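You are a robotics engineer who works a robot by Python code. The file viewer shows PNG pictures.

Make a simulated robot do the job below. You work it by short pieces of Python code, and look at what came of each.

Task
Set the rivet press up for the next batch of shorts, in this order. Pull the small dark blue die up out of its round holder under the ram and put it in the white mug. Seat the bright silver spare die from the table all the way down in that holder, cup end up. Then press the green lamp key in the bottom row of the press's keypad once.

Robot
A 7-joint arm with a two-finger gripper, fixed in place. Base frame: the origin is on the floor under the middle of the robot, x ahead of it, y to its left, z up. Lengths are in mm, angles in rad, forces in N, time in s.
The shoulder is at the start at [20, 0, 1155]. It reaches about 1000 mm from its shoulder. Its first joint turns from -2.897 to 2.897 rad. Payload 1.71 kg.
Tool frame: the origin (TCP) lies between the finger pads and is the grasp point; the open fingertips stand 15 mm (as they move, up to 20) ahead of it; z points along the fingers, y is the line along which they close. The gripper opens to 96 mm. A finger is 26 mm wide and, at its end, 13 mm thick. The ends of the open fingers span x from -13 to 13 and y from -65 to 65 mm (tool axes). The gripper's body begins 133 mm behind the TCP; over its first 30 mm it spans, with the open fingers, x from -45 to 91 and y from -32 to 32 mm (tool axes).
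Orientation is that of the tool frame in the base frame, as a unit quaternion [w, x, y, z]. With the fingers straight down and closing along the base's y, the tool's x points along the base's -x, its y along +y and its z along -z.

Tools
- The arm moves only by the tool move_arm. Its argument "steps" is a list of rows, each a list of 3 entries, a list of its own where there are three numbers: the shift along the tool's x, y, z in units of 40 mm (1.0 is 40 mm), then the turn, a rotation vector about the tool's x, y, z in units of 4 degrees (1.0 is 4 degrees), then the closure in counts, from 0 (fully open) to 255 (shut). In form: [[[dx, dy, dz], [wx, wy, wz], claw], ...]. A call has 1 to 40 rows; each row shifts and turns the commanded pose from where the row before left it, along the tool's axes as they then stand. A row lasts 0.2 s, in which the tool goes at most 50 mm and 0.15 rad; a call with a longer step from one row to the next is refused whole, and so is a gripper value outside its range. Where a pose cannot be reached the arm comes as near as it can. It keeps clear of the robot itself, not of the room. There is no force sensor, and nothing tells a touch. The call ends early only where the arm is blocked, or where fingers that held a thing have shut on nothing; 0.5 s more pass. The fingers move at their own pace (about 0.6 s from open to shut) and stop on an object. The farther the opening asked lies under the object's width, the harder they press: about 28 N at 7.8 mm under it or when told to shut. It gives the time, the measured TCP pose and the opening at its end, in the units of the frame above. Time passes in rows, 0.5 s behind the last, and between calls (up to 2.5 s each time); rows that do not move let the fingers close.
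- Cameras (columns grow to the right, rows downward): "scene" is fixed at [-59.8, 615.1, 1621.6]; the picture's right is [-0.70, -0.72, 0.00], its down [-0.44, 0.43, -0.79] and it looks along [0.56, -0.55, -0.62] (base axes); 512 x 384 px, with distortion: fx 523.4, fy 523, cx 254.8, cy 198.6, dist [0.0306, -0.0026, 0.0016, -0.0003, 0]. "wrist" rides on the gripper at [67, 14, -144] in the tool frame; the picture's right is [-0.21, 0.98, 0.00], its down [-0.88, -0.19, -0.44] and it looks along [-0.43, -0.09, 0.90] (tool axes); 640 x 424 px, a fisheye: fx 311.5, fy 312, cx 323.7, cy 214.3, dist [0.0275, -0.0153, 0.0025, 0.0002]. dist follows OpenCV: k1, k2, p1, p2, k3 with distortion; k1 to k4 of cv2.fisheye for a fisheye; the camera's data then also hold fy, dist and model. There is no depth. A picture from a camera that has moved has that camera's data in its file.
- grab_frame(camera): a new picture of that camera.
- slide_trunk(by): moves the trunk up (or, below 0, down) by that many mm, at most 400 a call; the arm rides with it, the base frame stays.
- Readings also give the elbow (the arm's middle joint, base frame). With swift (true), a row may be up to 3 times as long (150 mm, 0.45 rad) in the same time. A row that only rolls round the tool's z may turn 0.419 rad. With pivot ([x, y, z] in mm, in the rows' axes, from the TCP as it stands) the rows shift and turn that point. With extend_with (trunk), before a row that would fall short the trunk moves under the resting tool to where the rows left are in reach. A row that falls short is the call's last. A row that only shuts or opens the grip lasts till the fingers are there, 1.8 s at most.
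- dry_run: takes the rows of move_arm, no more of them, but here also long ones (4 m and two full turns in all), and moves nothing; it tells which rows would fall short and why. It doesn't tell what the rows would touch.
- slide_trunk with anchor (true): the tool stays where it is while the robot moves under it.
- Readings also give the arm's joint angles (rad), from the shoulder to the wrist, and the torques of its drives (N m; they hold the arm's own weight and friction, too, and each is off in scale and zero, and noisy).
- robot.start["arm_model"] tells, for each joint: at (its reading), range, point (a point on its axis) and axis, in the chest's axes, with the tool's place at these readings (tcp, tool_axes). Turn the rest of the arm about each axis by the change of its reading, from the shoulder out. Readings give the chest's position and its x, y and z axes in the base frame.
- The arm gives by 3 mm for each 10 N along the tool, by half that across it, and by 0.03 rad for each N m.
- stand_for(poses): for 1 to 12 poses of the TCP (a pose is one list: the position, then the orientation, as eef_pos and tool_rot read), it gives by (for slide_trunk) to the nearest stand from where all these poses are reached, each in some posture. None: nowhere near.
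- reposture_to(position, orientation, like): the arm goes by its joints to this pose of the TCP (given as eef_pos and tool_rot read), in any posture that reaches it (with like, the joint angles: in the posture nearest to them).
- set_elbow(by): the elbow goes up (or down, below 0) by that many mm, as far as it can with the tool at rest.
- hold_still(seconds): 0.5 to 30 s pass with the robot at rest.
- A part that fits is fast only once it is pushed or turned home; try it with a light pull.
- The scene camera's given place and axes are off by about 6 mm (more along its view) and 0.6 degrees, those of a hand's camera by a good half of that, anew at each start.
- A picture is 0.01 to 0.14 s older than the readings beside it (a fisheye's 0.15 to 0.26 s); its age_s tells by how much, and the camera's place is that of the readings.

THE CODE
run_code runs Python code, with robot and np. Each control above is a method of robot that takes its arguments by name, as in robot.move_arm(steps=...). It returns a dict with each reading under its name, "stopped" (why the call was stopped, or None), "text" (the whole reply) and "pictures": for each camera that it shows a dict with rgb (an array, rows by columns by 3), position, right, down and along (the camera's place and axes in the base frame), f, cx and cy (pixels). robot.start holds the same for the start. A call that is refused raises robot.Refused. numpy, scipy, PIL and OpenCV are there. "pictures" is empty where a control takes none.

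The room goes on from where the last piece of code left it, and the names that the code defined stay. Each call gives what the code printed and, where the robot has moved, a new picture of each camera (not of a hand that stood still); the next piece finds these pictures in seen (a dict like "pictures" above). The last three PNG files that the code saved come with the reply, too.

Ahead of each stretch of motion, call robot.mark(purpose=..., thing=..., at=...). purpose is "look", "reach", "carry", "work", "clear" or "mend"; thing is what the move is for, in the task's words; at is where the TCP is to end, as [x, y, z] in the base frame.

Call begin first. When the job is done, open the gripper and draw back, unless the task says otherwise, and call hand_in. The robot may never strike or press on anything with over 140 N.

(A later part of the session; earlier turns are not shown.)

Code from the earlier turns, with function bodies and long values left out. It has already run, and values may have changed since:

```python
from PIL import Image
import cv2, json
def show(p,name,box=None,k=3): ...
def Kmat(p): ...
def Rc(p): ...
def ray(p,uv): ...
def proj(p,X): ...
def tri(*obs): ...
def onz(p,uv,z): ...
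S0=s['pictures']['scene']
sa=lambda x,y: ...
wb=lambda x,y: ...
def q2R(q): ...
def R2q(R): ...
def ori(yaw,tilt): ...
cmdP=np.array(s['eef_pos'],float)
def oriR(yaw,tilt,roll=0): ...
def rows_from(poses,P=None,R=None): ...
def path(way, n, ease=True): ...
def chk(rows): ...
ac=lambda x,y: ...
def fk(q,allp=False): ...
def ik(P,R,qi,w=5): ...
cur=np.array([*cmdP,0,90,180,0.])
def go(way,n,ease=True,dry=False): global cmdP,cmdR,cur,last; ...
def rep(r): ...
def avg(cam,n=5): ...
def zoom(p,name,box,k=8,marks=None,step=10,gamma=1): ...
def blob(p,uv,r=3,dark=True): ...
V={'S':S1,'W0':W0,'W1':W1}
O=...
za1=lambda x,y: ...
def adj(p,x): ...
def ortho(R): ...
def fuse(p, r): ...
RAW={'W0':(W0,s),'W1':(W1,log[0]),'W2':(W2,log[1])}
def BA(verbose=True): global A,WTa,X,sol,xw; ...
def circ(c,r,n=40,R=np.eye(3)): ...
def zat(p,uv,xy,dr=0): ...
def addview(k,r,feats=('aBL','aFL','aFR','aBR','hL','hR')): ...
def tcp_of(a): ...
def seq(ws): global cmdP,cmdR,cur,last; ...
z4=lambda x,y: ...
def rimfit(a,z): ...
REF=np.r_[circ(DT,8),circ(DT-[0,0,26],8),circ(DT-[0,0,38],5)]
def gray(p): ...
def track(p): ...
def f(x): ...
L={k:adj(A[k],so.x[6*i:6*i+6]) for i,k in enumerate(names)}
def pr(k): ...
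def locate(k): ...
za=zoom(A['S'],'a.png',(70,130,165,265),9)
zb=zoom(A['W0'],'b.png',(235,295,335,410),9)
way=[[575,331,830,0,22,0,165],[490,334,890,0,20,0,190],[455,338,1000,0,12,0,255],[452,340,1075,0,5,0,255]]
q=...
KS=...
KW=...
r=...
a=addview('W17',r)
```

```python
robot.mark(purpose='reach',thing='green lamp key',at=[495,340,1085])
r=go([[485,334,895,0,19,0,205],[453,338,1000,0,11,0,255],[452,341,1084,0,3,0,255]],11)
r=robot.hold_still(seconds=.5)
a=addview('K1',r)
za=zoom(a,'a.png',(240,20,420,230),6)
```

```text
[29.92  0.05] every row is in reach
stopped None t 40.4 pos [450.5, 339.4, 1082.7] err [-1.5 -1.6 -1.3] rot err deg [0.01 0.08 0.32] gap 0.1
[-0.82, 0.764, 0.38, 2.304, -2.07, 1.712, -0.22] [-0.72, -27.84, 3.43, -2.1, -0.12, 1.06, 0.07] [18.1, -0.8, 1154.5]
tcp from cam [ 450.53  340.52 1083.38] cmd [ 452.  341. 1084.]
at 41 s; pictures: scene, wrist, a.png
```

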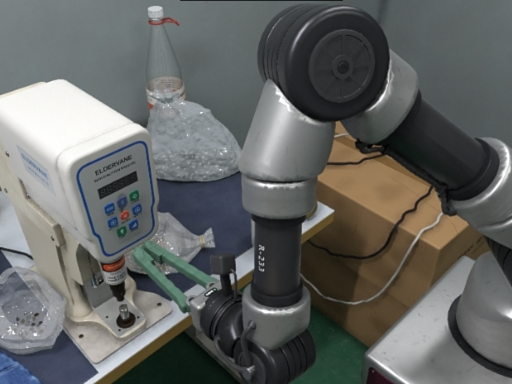

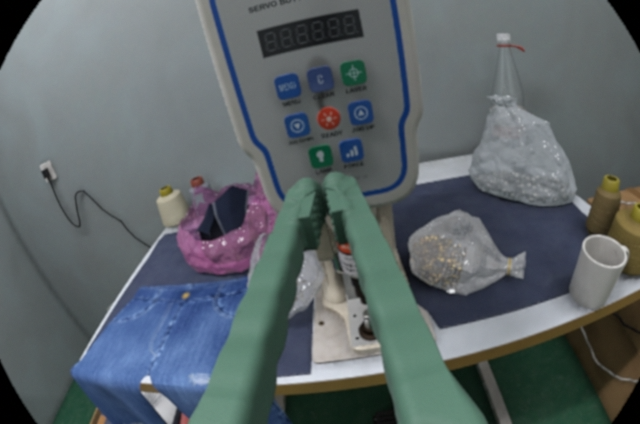

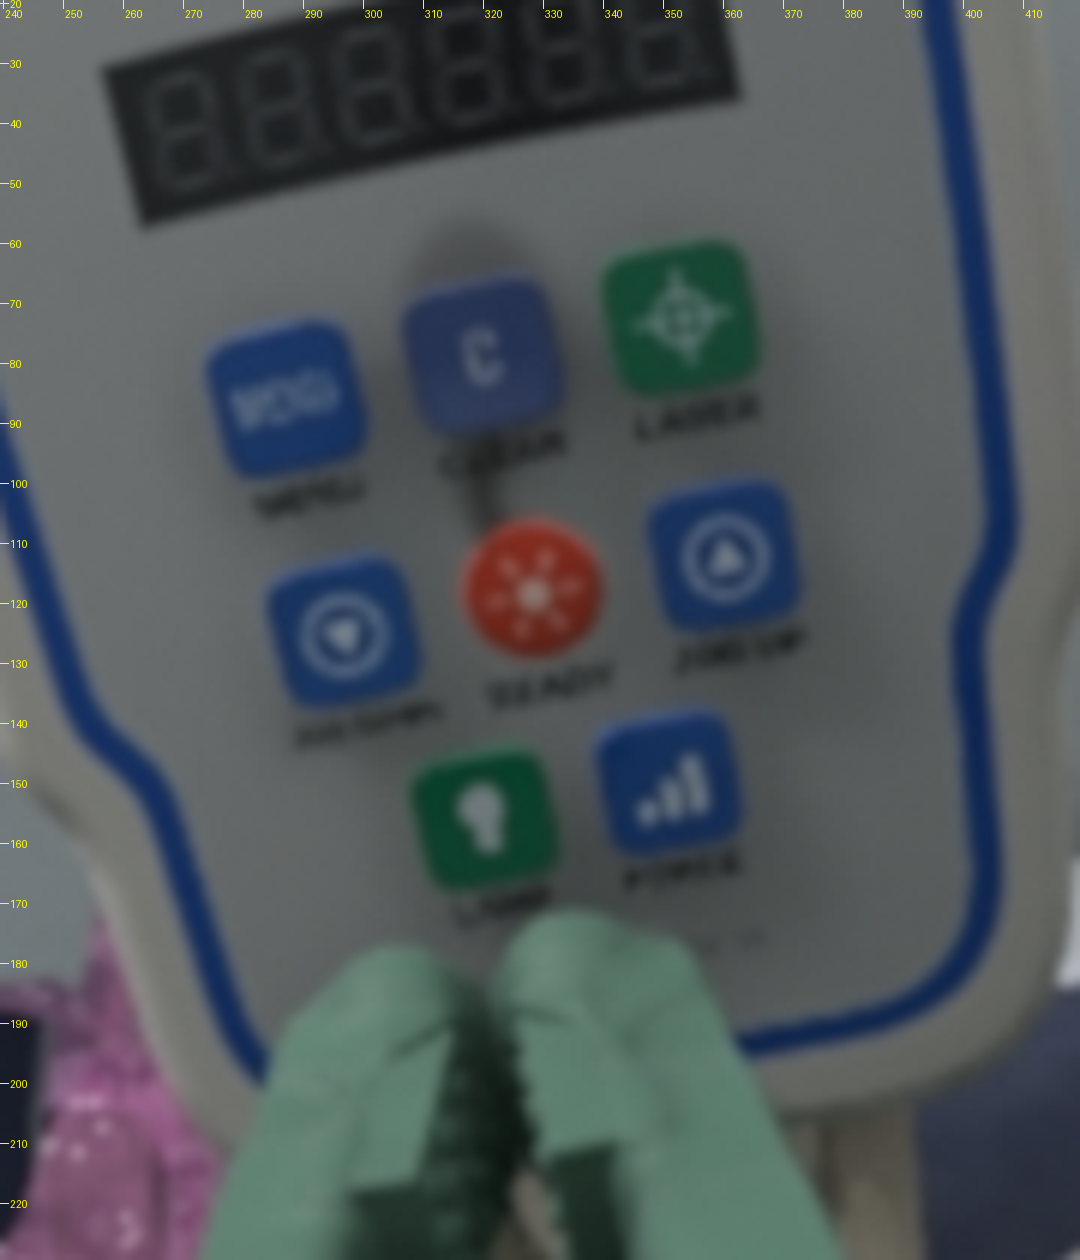

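```python
K1={'lamp':za(485,820),'red':za(533,592),'bbot':za(670,786),'bl':za(344,634),'br':za(726,558),'tl':za(286,400),'gtop':za(683,319)}
for k in K1:
    print(k,*tri((A['S'],KS[k]),(A['W0'],KW[k]),(A['K1'],K1[k])),tri((A['W0'],KW[k]),(A['K1'],K1[k]))[0])
    O['k'+k]={'S':KS[k],'W0':KW[k],'K1':K1[k]}
O.pop('lamp');O.pop('red')
for k in O:
    for v in ('W3','W5'): O[k].pop(v,None)
O['hL']['K1']=blob(V['K1'],proj(A['K1'],X['hL']),3);print(O['hL']['K1'],proj(A['K1'],X['hL']))
BA()
def onx(p,uv,x):
    o,d=ray(p,uv);return o+d*(x-o[0])/d[0]
xk=X['klamp'][0]
for nm,uv in [('lampL',za(419,832)),('lampR',za(552,805)),('powerL',za(603,795)),('lamp top',za(472,752)),('lamp bot',za(500,884))]: print(nm,onx(A['K1'],uv,xk))
for nm,uv in [('tipL',za(402,944)),('tipR',za(566,910)),('shoulderR',za(680,940)),('shoulderL',za(292,1015))]: print(nm,[onx(WTa,uv,x) for x in (0,4,7)])
print(tcp_of(A['K1'])[0])
S2=avg('scene');S2={**A['S'],'rgb':S2['rgb']};P,R=tcp_of(A['K1'])
zoom(S2,'a.png',(115,225,185,285),14,marks=proj(S2,[P+R@[0,y,z] for y in (-8,8) for z in (20,0)]))
```

```text
lamp [ 519.87  340.95 1087.18] [0.38 0.1  0.41] [ 519.66  340.81 1087.42]
red [ 521.56  329.76 1112.34] [0.09 0.09 0.02] [ 521.41  329.76 1112.37]
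bbot [ 520.58  319.01 1086.77] [0.24 0.1  0.18] [ 520.38  318.93 1086.94]
bl [ 520.25  351.58 1112.29] [0.18 0.07 0.25] [ 520.21  351.52 1112.37]
br [ 520.47  308.25 1111.97] [0.29 0.23 0.35] [ 520.09  308.19 1112.13]
tl [ 520.5   351.59 1139.42] [0.42 0.2  0.26] [ 520.75  351.49 1139.53]
gtop [ 520.45  308.22 1139.03] [0.56 0.23 0.51] [ 520.01  308.04 1139.22]
(np.float64(320.93107966457023), np.float64(322.73087002096435)) [321.29 322.26]
cost 37.38403492627775 90 scene [-0.69 -3.92 -2.05 -0.05 -0.12  0.61] wrist [-0.15  0.18  3.47  0.04  0.05  0.14] sd [0.23 0.69 0.95 0.09 0.08 0.11]
hL [654.67 409.27 768.1 ] [1.03 0.45 1.18]
hR [610.28 251.54 768.11] [0.81 0.44 1.18]
aBL [645.38 351.96 784.19] [1.03 0.39 1.22]
aFL [600.57 352.17 784.21] [0.9  0.36 1.22]
aFR [600.6 308.4 784.2] [0.91 0.36 1.22]
cone [ 623.48 -191.38  880.42] [0.91 1.23 1.47]
cone2 [ 720.73 -197.13  890.9 ] [3.38 3.85 2.69]
mug [582.   -48.69 855.35] [0.83 0.66 1.13]
aBR [645.32 308.22 784.2 ] [1.03 0.39 1.22]
spare [604.99  68.02 797.76] [0.73 0.69 0.94]
klamp [ 519.47  340.86 1087.3 ] [1.37 0.48 1.12]
kred [ 521.18  329.89 1112.23] [1.34 0.5  1.04]
kbbot [ 520.13  319.06 1086.84] [1.49 0.52 1.17]
kbl [ 519.91  351.55 1112.25] [1.25 0.5  1.02]
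kbr [ 520.14  308.23 1111.98] [1.42 0.55 1.07]
ktl [ 520.22  351.58 1139.34] [1.18 0.52 0.96]
kgtop [ 520.16  308.13 1139.03] [1.3  0.56 1.  ]
[[  8.2   21.95 -21.8 ]
 [  8.42  41.07 -24.98]]
lampL [ 519.47  348.57 1087.57]
lampR [ 519.47  332.85 1087.55]
powerL [ 519.47  326.86 1087.54]
lamp top [ 519.47  340.5  1095.72]
lamp bot [ 519.47  340.74 1079.25]
tipL [array([  0.  , -11.46,  55.03]), array([ 4.  , -9.92, 43.08]), array([ 7.  , -8.77, 34.11])]
tipR [array([ 0.  ,  7.11, 55.28]), array([ 4.  ,  7.51, 43.31]), array([ 7.  ,  7.81, 34.34])]
shoulderR [array([ 0.  , 18.42, 38.75]), array([ 4.  , 18.13, 27.79]), array([ 7.  , 17.91, 19.58])]
shoulderL [array([  0.  , -22.49,  39.62]), array([  4.  , -20.28,  28.61]), array([  7.  , -18.63,  20.35])]
[ 450.73  340.12 1082.74]
at 41 s; pictures: a.png
```

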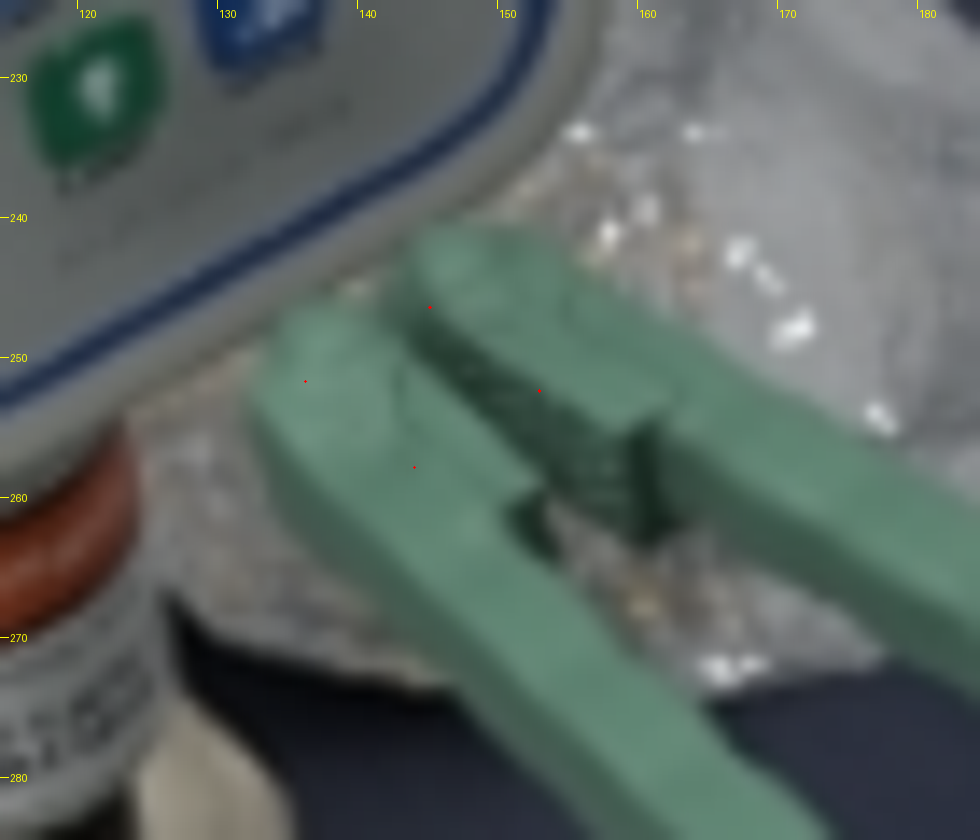

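```python
off=tcp_of(A['K1'])[0]-cmdP
Rk=ori(5,0)
def kp(x): return np.array([x,348.3,1086])-Rk@[0,0,20]-off
robot.mark(purpose='reach',thing='green lamp key',at=(kp(508)+off).tolist())
p0=cmdP.copy();p1=kp(508)
r=seq([[*(p0+(p1-p0)*t),5*t,3*(1-t),0,255] for t in (.25,.6,.88,1,1,1)])
a=addview('K2',r)
sq=lambda c:[np.array(c)+[0,dy,dz] for dy in (-8,0,8) for dz in (-8,0,8)]
zoom(a,'a.png',(260,110,400,230),7,marks=proj(a,sq(X['klamp'])+sq(X['kbbot'])+[X['kred'],X['kbl'],X['kbr']]))
S3={**A['S'],'rgb':avg('scene')['rgb']}
zoom(S3,'b.png',(100,205,170,265),14,marks=proj(S3,sq(X['klamp'])+sq(X['kbbot'])))
```

```text
[13.31  0.04] every row is in reach
stopped None t 42.4 pos [488.0, 345.5, 1086.5] err [-1.35 -1.94 -0.76] rot err deg [-0.15 -0.25 -0.14] gap 0.1
[-0.763, 0.785, 0.319, 2.283, -2.262, 1.703, -0.222] [-0.09, -30.11, 2.61, -2.04, -0.26, 0.92, 0.04] [18.2, -0.8, 1153.7]
tcp from cam [ 487.28  346.62 1086.56] cmd [ 489.35  347.44 1087.26]
at 42 s; pictures: scene, wrist, a.png, b.png
```

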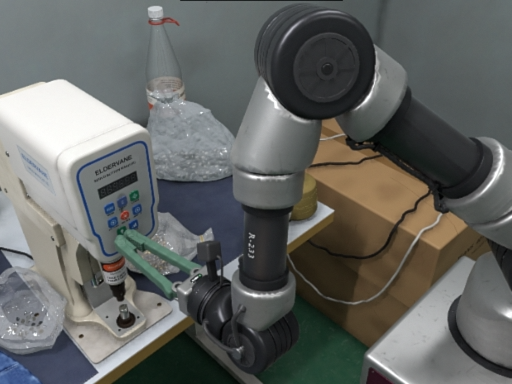

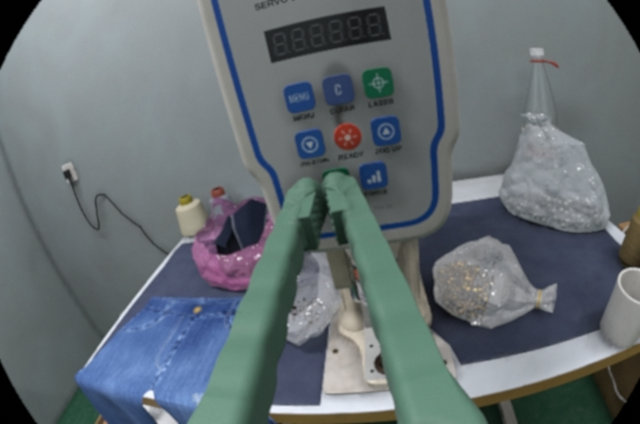

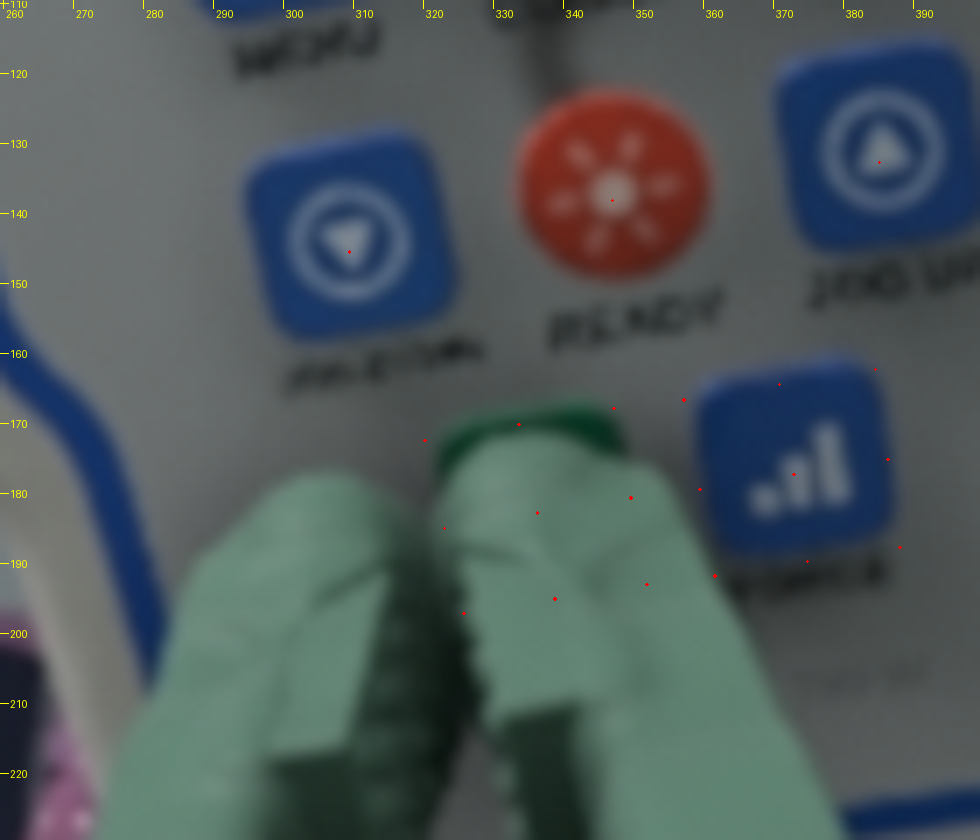

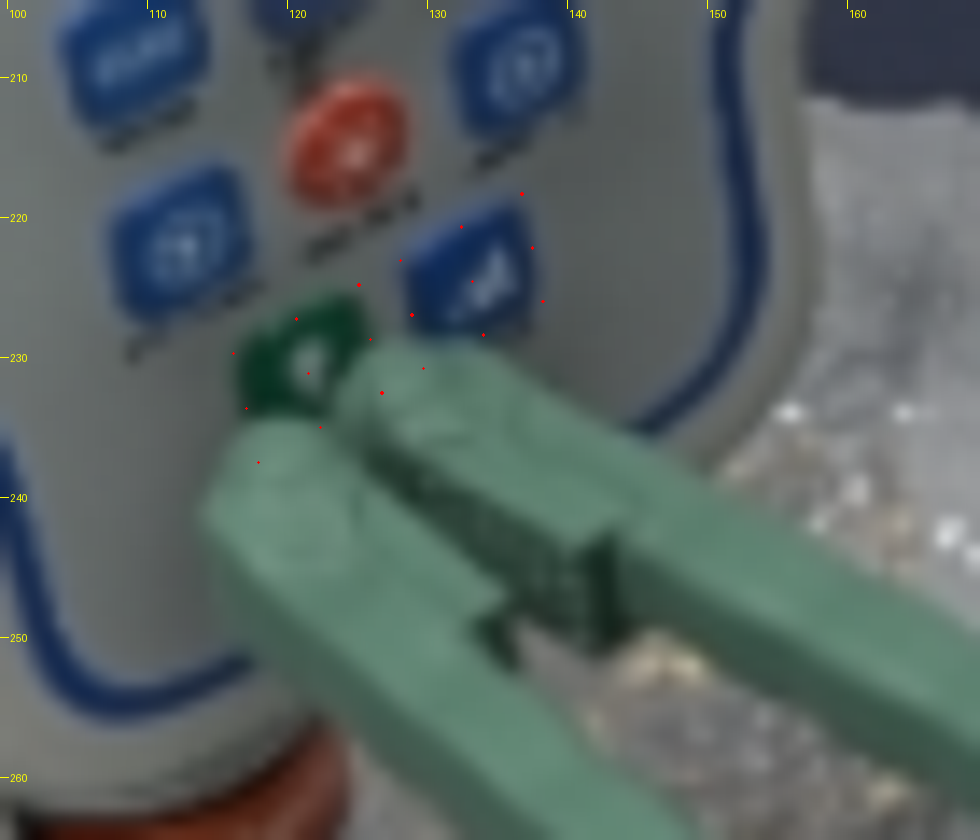

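```python
robot.mark(purpose='work',thing='press the green lamp key once',at=(kp(522)+off).tolist())
r=seq([[*(kp(x)+[0,.4,.3]),5,0,0,255] for x in (513,518,521.5,524.5,524.5,524.5)])
a=addview('K3',r)
S4={**A['S'],'rgb':avg('scene')['rgb']}
zoom(S4,'a.png',(40,160,200,370),5)
zoom(a,'b.png',(240,30,440,230),5)
```

```text
[5.02 0.  ] every row is in reach
stopped None t 43.7 pos [500.2, 346.7, 1086.5] err [-5.65 -1.14 -1.06] rot err deg [-0.08 -0.08 -0.22] gap 0.1
[-0.749, 0.784, 0.307, 2.258, -2.283, 1.672, -0.236] [1.22, -31.78, 0.54, -4.3, -0.83, 1.21, 0.01] [17.9, 0.1, 1154.1]
tcp from cam [ 500.73  347.59 1088.54] cmd [ 505.85  347.84 1087.56]
at 44 s; pictures: scene, wrist, a.png, b.png
```

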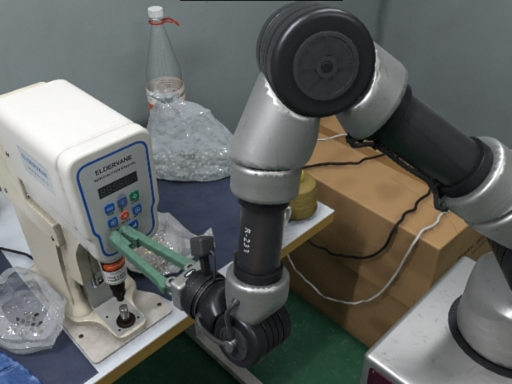

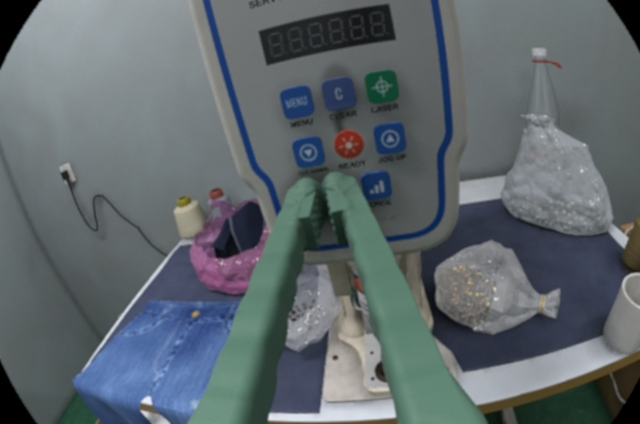

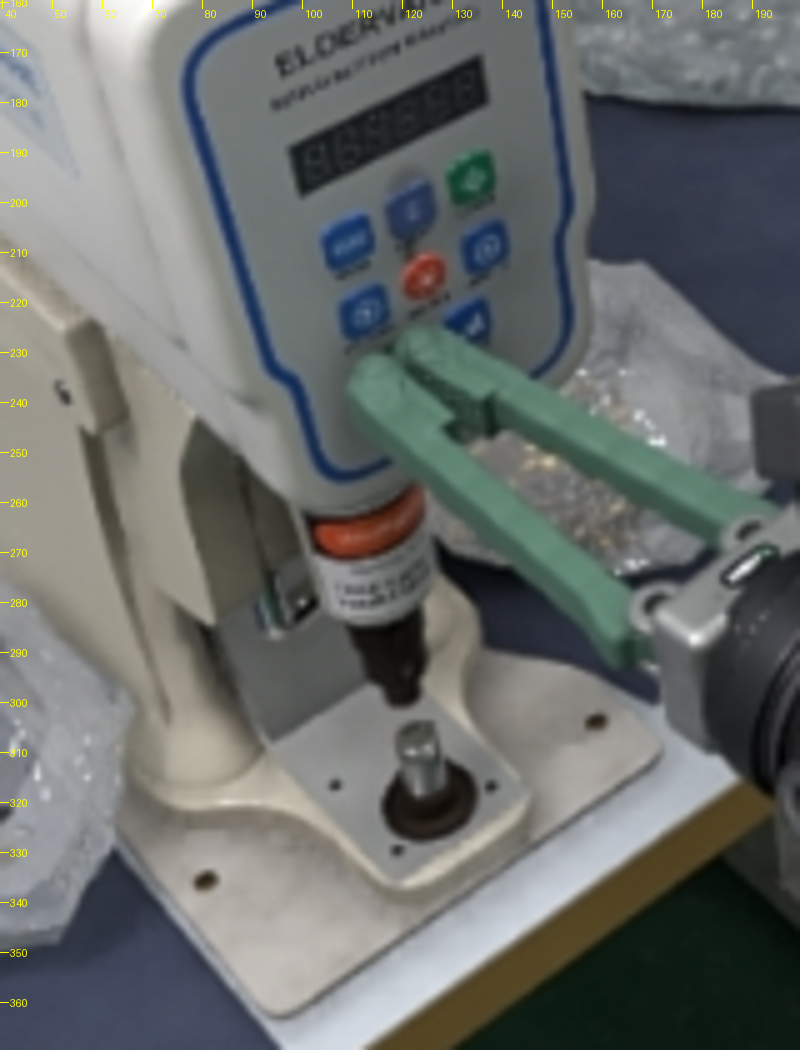

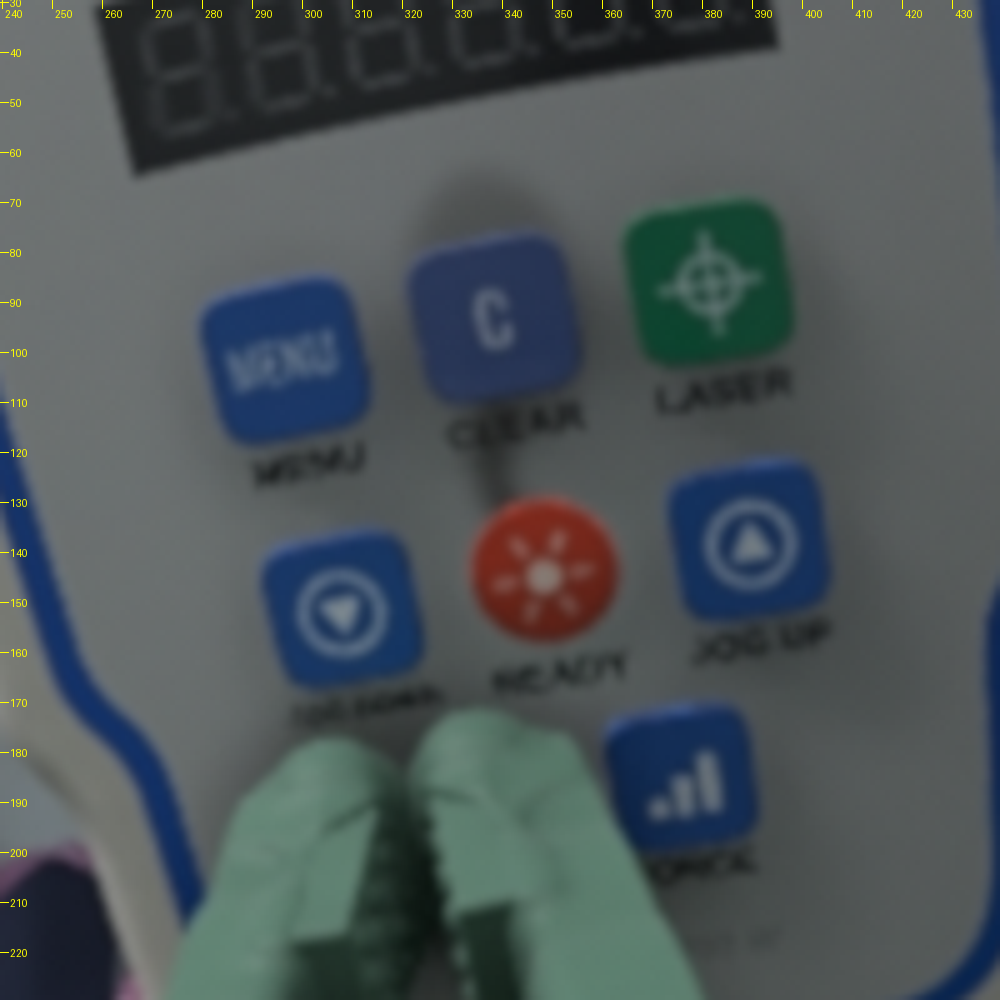

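```python
def J(q):
    q=np.array(q);return np.array([(fk(q+1e-4*np.eye(7)[i])[0]-fk(q)[0])/1e-4 for i in range(7)]).T/1000
r2,r3=RAW['K2'][1],RAW['K3'][1]
dt=np.array(r3['joint torques'])-r2['joint torques'];print(dt,J(r3['joint angles'])[0],np.linalg.lstsq(J(r3['joint angles']).T,dt,rcond=None)[0])
d=S4['rgb'].astype(float)-S3['rgb'];Image.fromarray(np.clip(128+4*d,0,255).astype(np.uint8)).resize((1024,768)).save('a.png')
def keyc(p,uv,r=22):
    im=p['rgb'].astype(float);sat=im.max(2)-im.min(2)
    from scipy.ndimage import label,binary_fill_holes,center_of_mass
    u0,v0=int(uv[0])-r,int(uv[1])-r;c=cv2.resize(sat[v0:v0+2*r,u0:u0+2*r],None,fx=6,fy=6,interpolation=cv2.INTER_CUBIC)
    m=binary_fill_holes(c>.5*np.percentile(c[60:-60,60:-60],85));l,_=label(m);v,u=center_of_mass(l==l[6*r,6*r]);return (u0+(u+.5)/6-.5,v0+(v+.5)/6-.5)
for v in ('K1','K2','K3'):
    for k in ('kred','kbl','kbr','ktl','kgtop'): O[k][v]=keyc(V[v],proj(A[v],X[k]))
BA()
for v in ('K1','K2','K3'):
    P,R=tcp_of(A[v]);print(v,P,P+R@[0,7,20],P+R@[0,-7,20])
```

```text
[ 1.31 -1.67 -2.07 -2.26 -0.57  0.29 -0.03] [ 0.35 -0.04 -0.27 -0.2   0.02  0.    0.  ] [7.36 1.8  2.14]
cost 38.65529137595732 110 scene [-0.34 -4.61 -2.32 -0.08 -0.13  0.6 ] wrist [-0.17  0.42  3.25  0.05  0.06  0.13] sd [0.23 0.66 0.86 0.08 0.08 0.11]
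hL [654.52 409.26 768.22] [1.   0.45 1.13]
hR [610.11 251.52 768.22] [0.8  0.44 1.13]
aBL [645.21 351.94 784.32] [1.01 0.38 1.17]
aFL [600.38 352.16 784.33] [0.88 0.35 1.17]
aFR [600.41 308.39 784.33] [0.89 0.35 1.18]
cone [ 623.34 -191.47  880.56] [0.85 1.22 1.42]
cone2 [ 720.29 -196.84  891.25] [3.35 3.83 2.65]
mug [581.82 -48.67 855.53] [0.8  0.65 1.07]
aBR [645.15 308.21 784.33] [1.02 0.38 1.18]
spare [604.8   68.06 797.96] [0.71 0.69 0.88]
klamp [ 519.25  340.87 1087.61] [1.31 0.42 1.  ]
kred [ 520.4   329.97 1113.22] [1.21 0.35 0.83]
kbbot [ 519.94  319.05 1087.13] [1.43 0.45 1.04]
kbl [ 519.36  351.53 1113.03] [1.09 0.39 0.81]
kbr [ 519.36  308.38 1112.92] [1.32 0.4  0.86]
ktl [ 519.77  351.53 1139.96] [1.01 0.4  0.77]
kgtop [ 519.41  308.4  1139.83] [1.17 0.4  0.79]
[[  8.18  21.92 -22.27]
 [  8.4   41.01 -25.44]]
K1 [ 450.63  340.11 1083.12] [ 470.64  333.21 1082.05] [ 470.57  347.21 1082.04]
K2 [ 487.53  346.43 1086.02] [ 508.06  341.17 1086.1 ] [ 506.85  355.12 1086.07]
K3 [ 500.46  347.04 1087.3 ] [ 520.98  341.75 1087.32] [ 519.8   355.7  1087.29]
at 44 s; pictures: a.png
```

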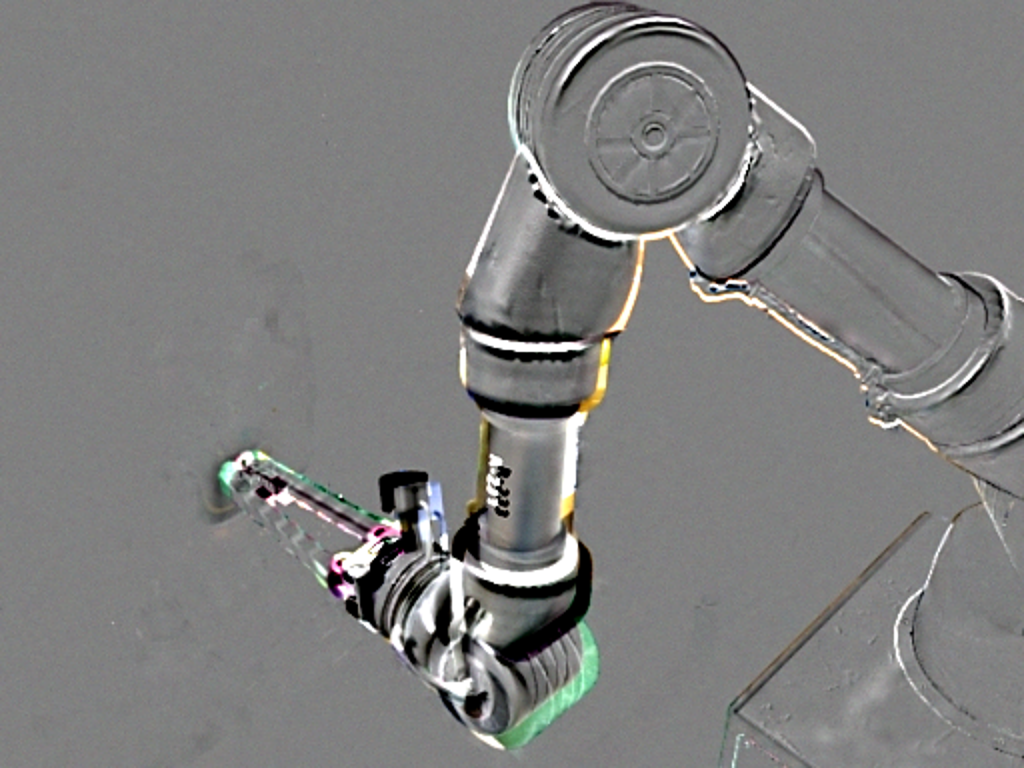

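```python
robot.mark(purpose='work',thing='press the green lamp key once',at=(kp(522)+off).tolist())
r=seq([[*(kp(x)+[0,.4,.3]),5,0,0,255] for x in (527.5,527.5,527.5)])
a=addview('K4',r)
for k in ('kred','kbl','kbr','ktl','kgtop'): print(k,np.array(keyc(V['K4'],O[k]['K3']))-O[k]['K3'])
dt=np.array(r['joint torques'])-r2['joint torques'];print(np.linalg.lstsq(J(r['joint angles']).T,dt,rcond=None)[0])
S5=avg('scene');d=S5['rgb'].astype(float)-S4['rgb'];Image.fromarray(np.clip(128+4*d,0,255).astype(np.uint8)).resize((1024,768)).save('a.png')
```

```text
[3. 0.] every row is in reach
stopped None t 44.4 pos [500.3, 346.7, 1086.5] err [-8.55 -1.14 -1.06] rot err deg [-0.08 -0.08 -0.22] gap 0.1
[-0.749, 0.784, 0.305, 2.257, -2.285, 1.67, -0.237] [2.11, -32.45, -1.16, -5.44, -0.96, 1.28, 0.03] [17.6, 0.0, 1152.4]
tcp from cam [ 500.78  347.55 1088.54] cmd [ 508.85  347.84 1087.56]
kred [0.01 0.1 ]
kbl [-0.05  0.07]
kbr [0.02 0.04]
ktl [0.01 0.01]
kgtop [0.07 0.06]
[11.84  2.28  2.9 ]
at 44 s; pictures: scene, wrist, a.png
```

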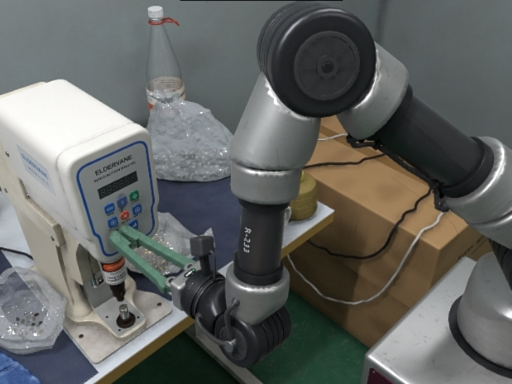

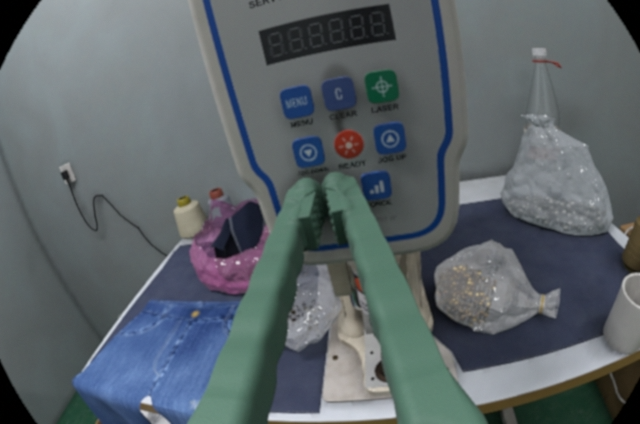

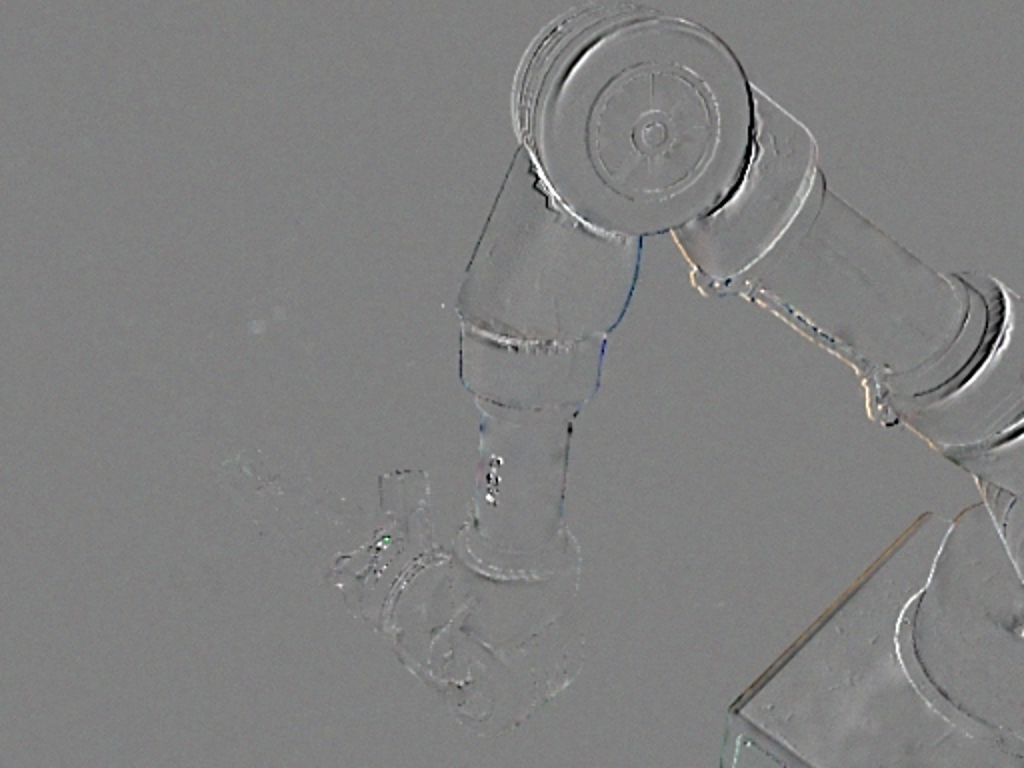

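```python
robot.mark(purpose='clear',thing='green lamp key',at=[410,365,1085])
r=seq([[499,347.8,1087.5,5,0,0,255],[480,349,1087.5,4,0,0,255],[455,354,1087,2,2,0,170],[430,360,1086,0,4,0,70],[413,365,1085,-2,5,0,0],[413,365,1085,-2,5,0,0]])
a=addview('K5',r)
S6=avg('scene');zoom(S6,'a.png',(0,60,340,384),3,step=50)
d=S6['rgb'].astype(float)-S0['rgb'];Image.fromarray(np.clip(128+2*d,0,255).astype(np.uint8)).resize((1024,768)).save('b.png')
```

```text
[25.73  0.05] every row is in reach
stopped None t 45.9 pos [410.6, 364.4, 1084.5] err [-2.4 -0.6 -0.5] rot err deg [-0.16 -0.13  0.3 ] gap 96.0
[-0.887, 0.773, 0.463, 2.253, -1.922, 1.749, -0.264] [-0.74, -28.19, 3.88, -2.11, -0.17, 1.06, 0.1] [18.4, -0.2, 1154.8]
tcp from cam [ 411.42  363.22 1085.  ] cmd [ 413.  365. 1085.]
at 46 s; pictures: scene, wrist, a.png, b.png
```

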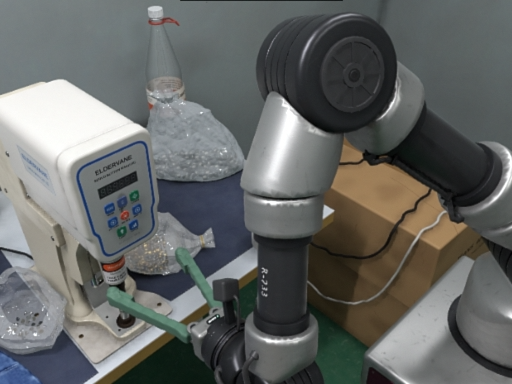

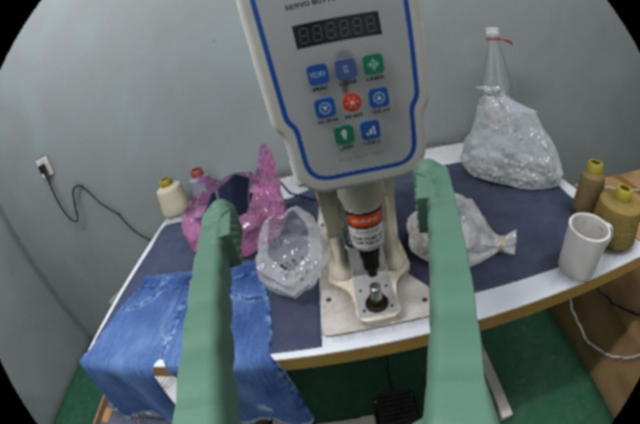

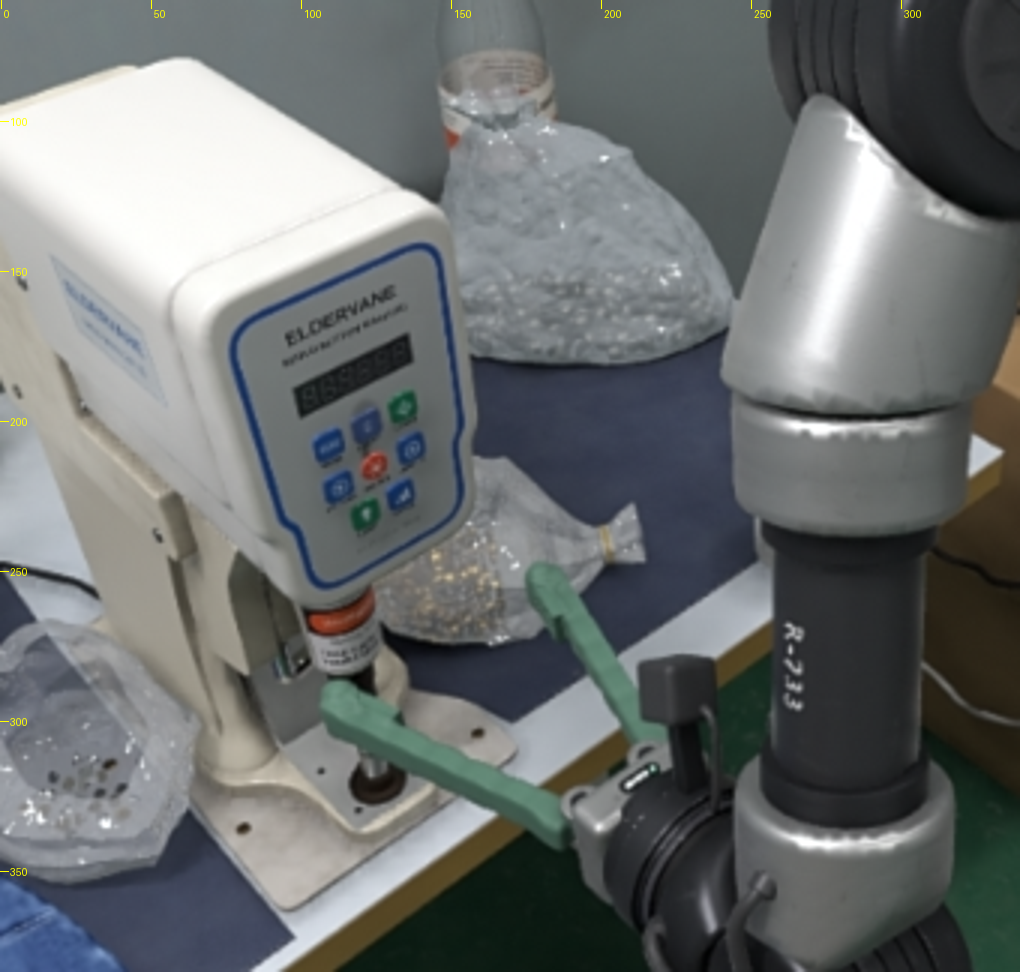

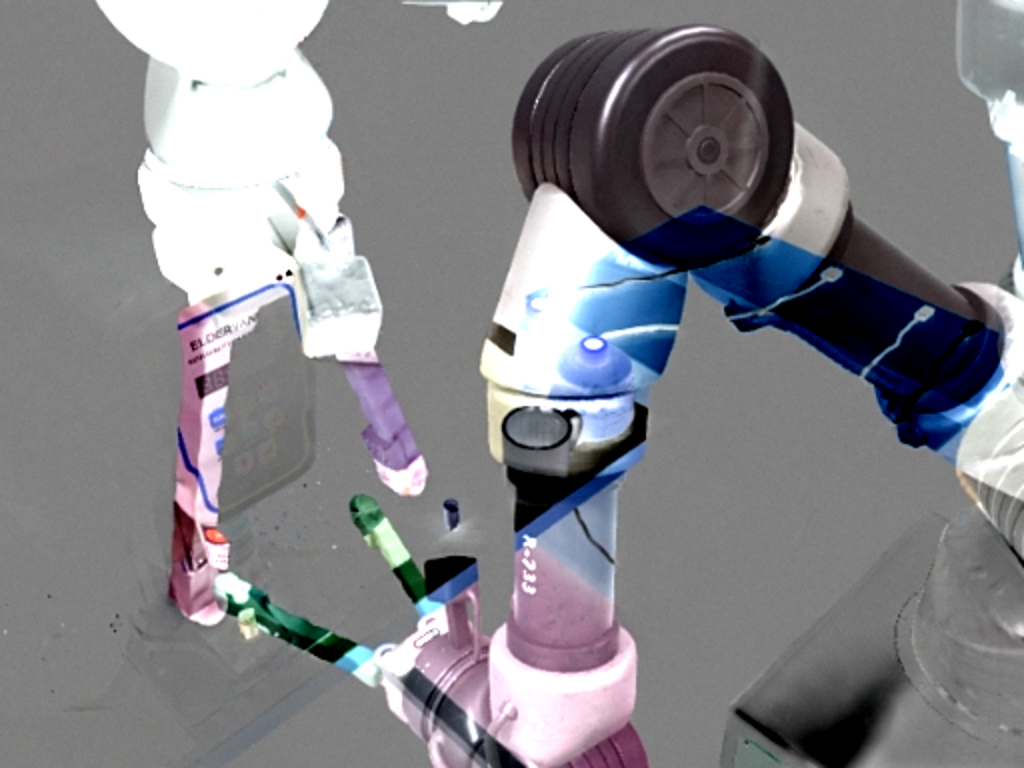

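Request:
hand_in()

```text
Handed in.
```

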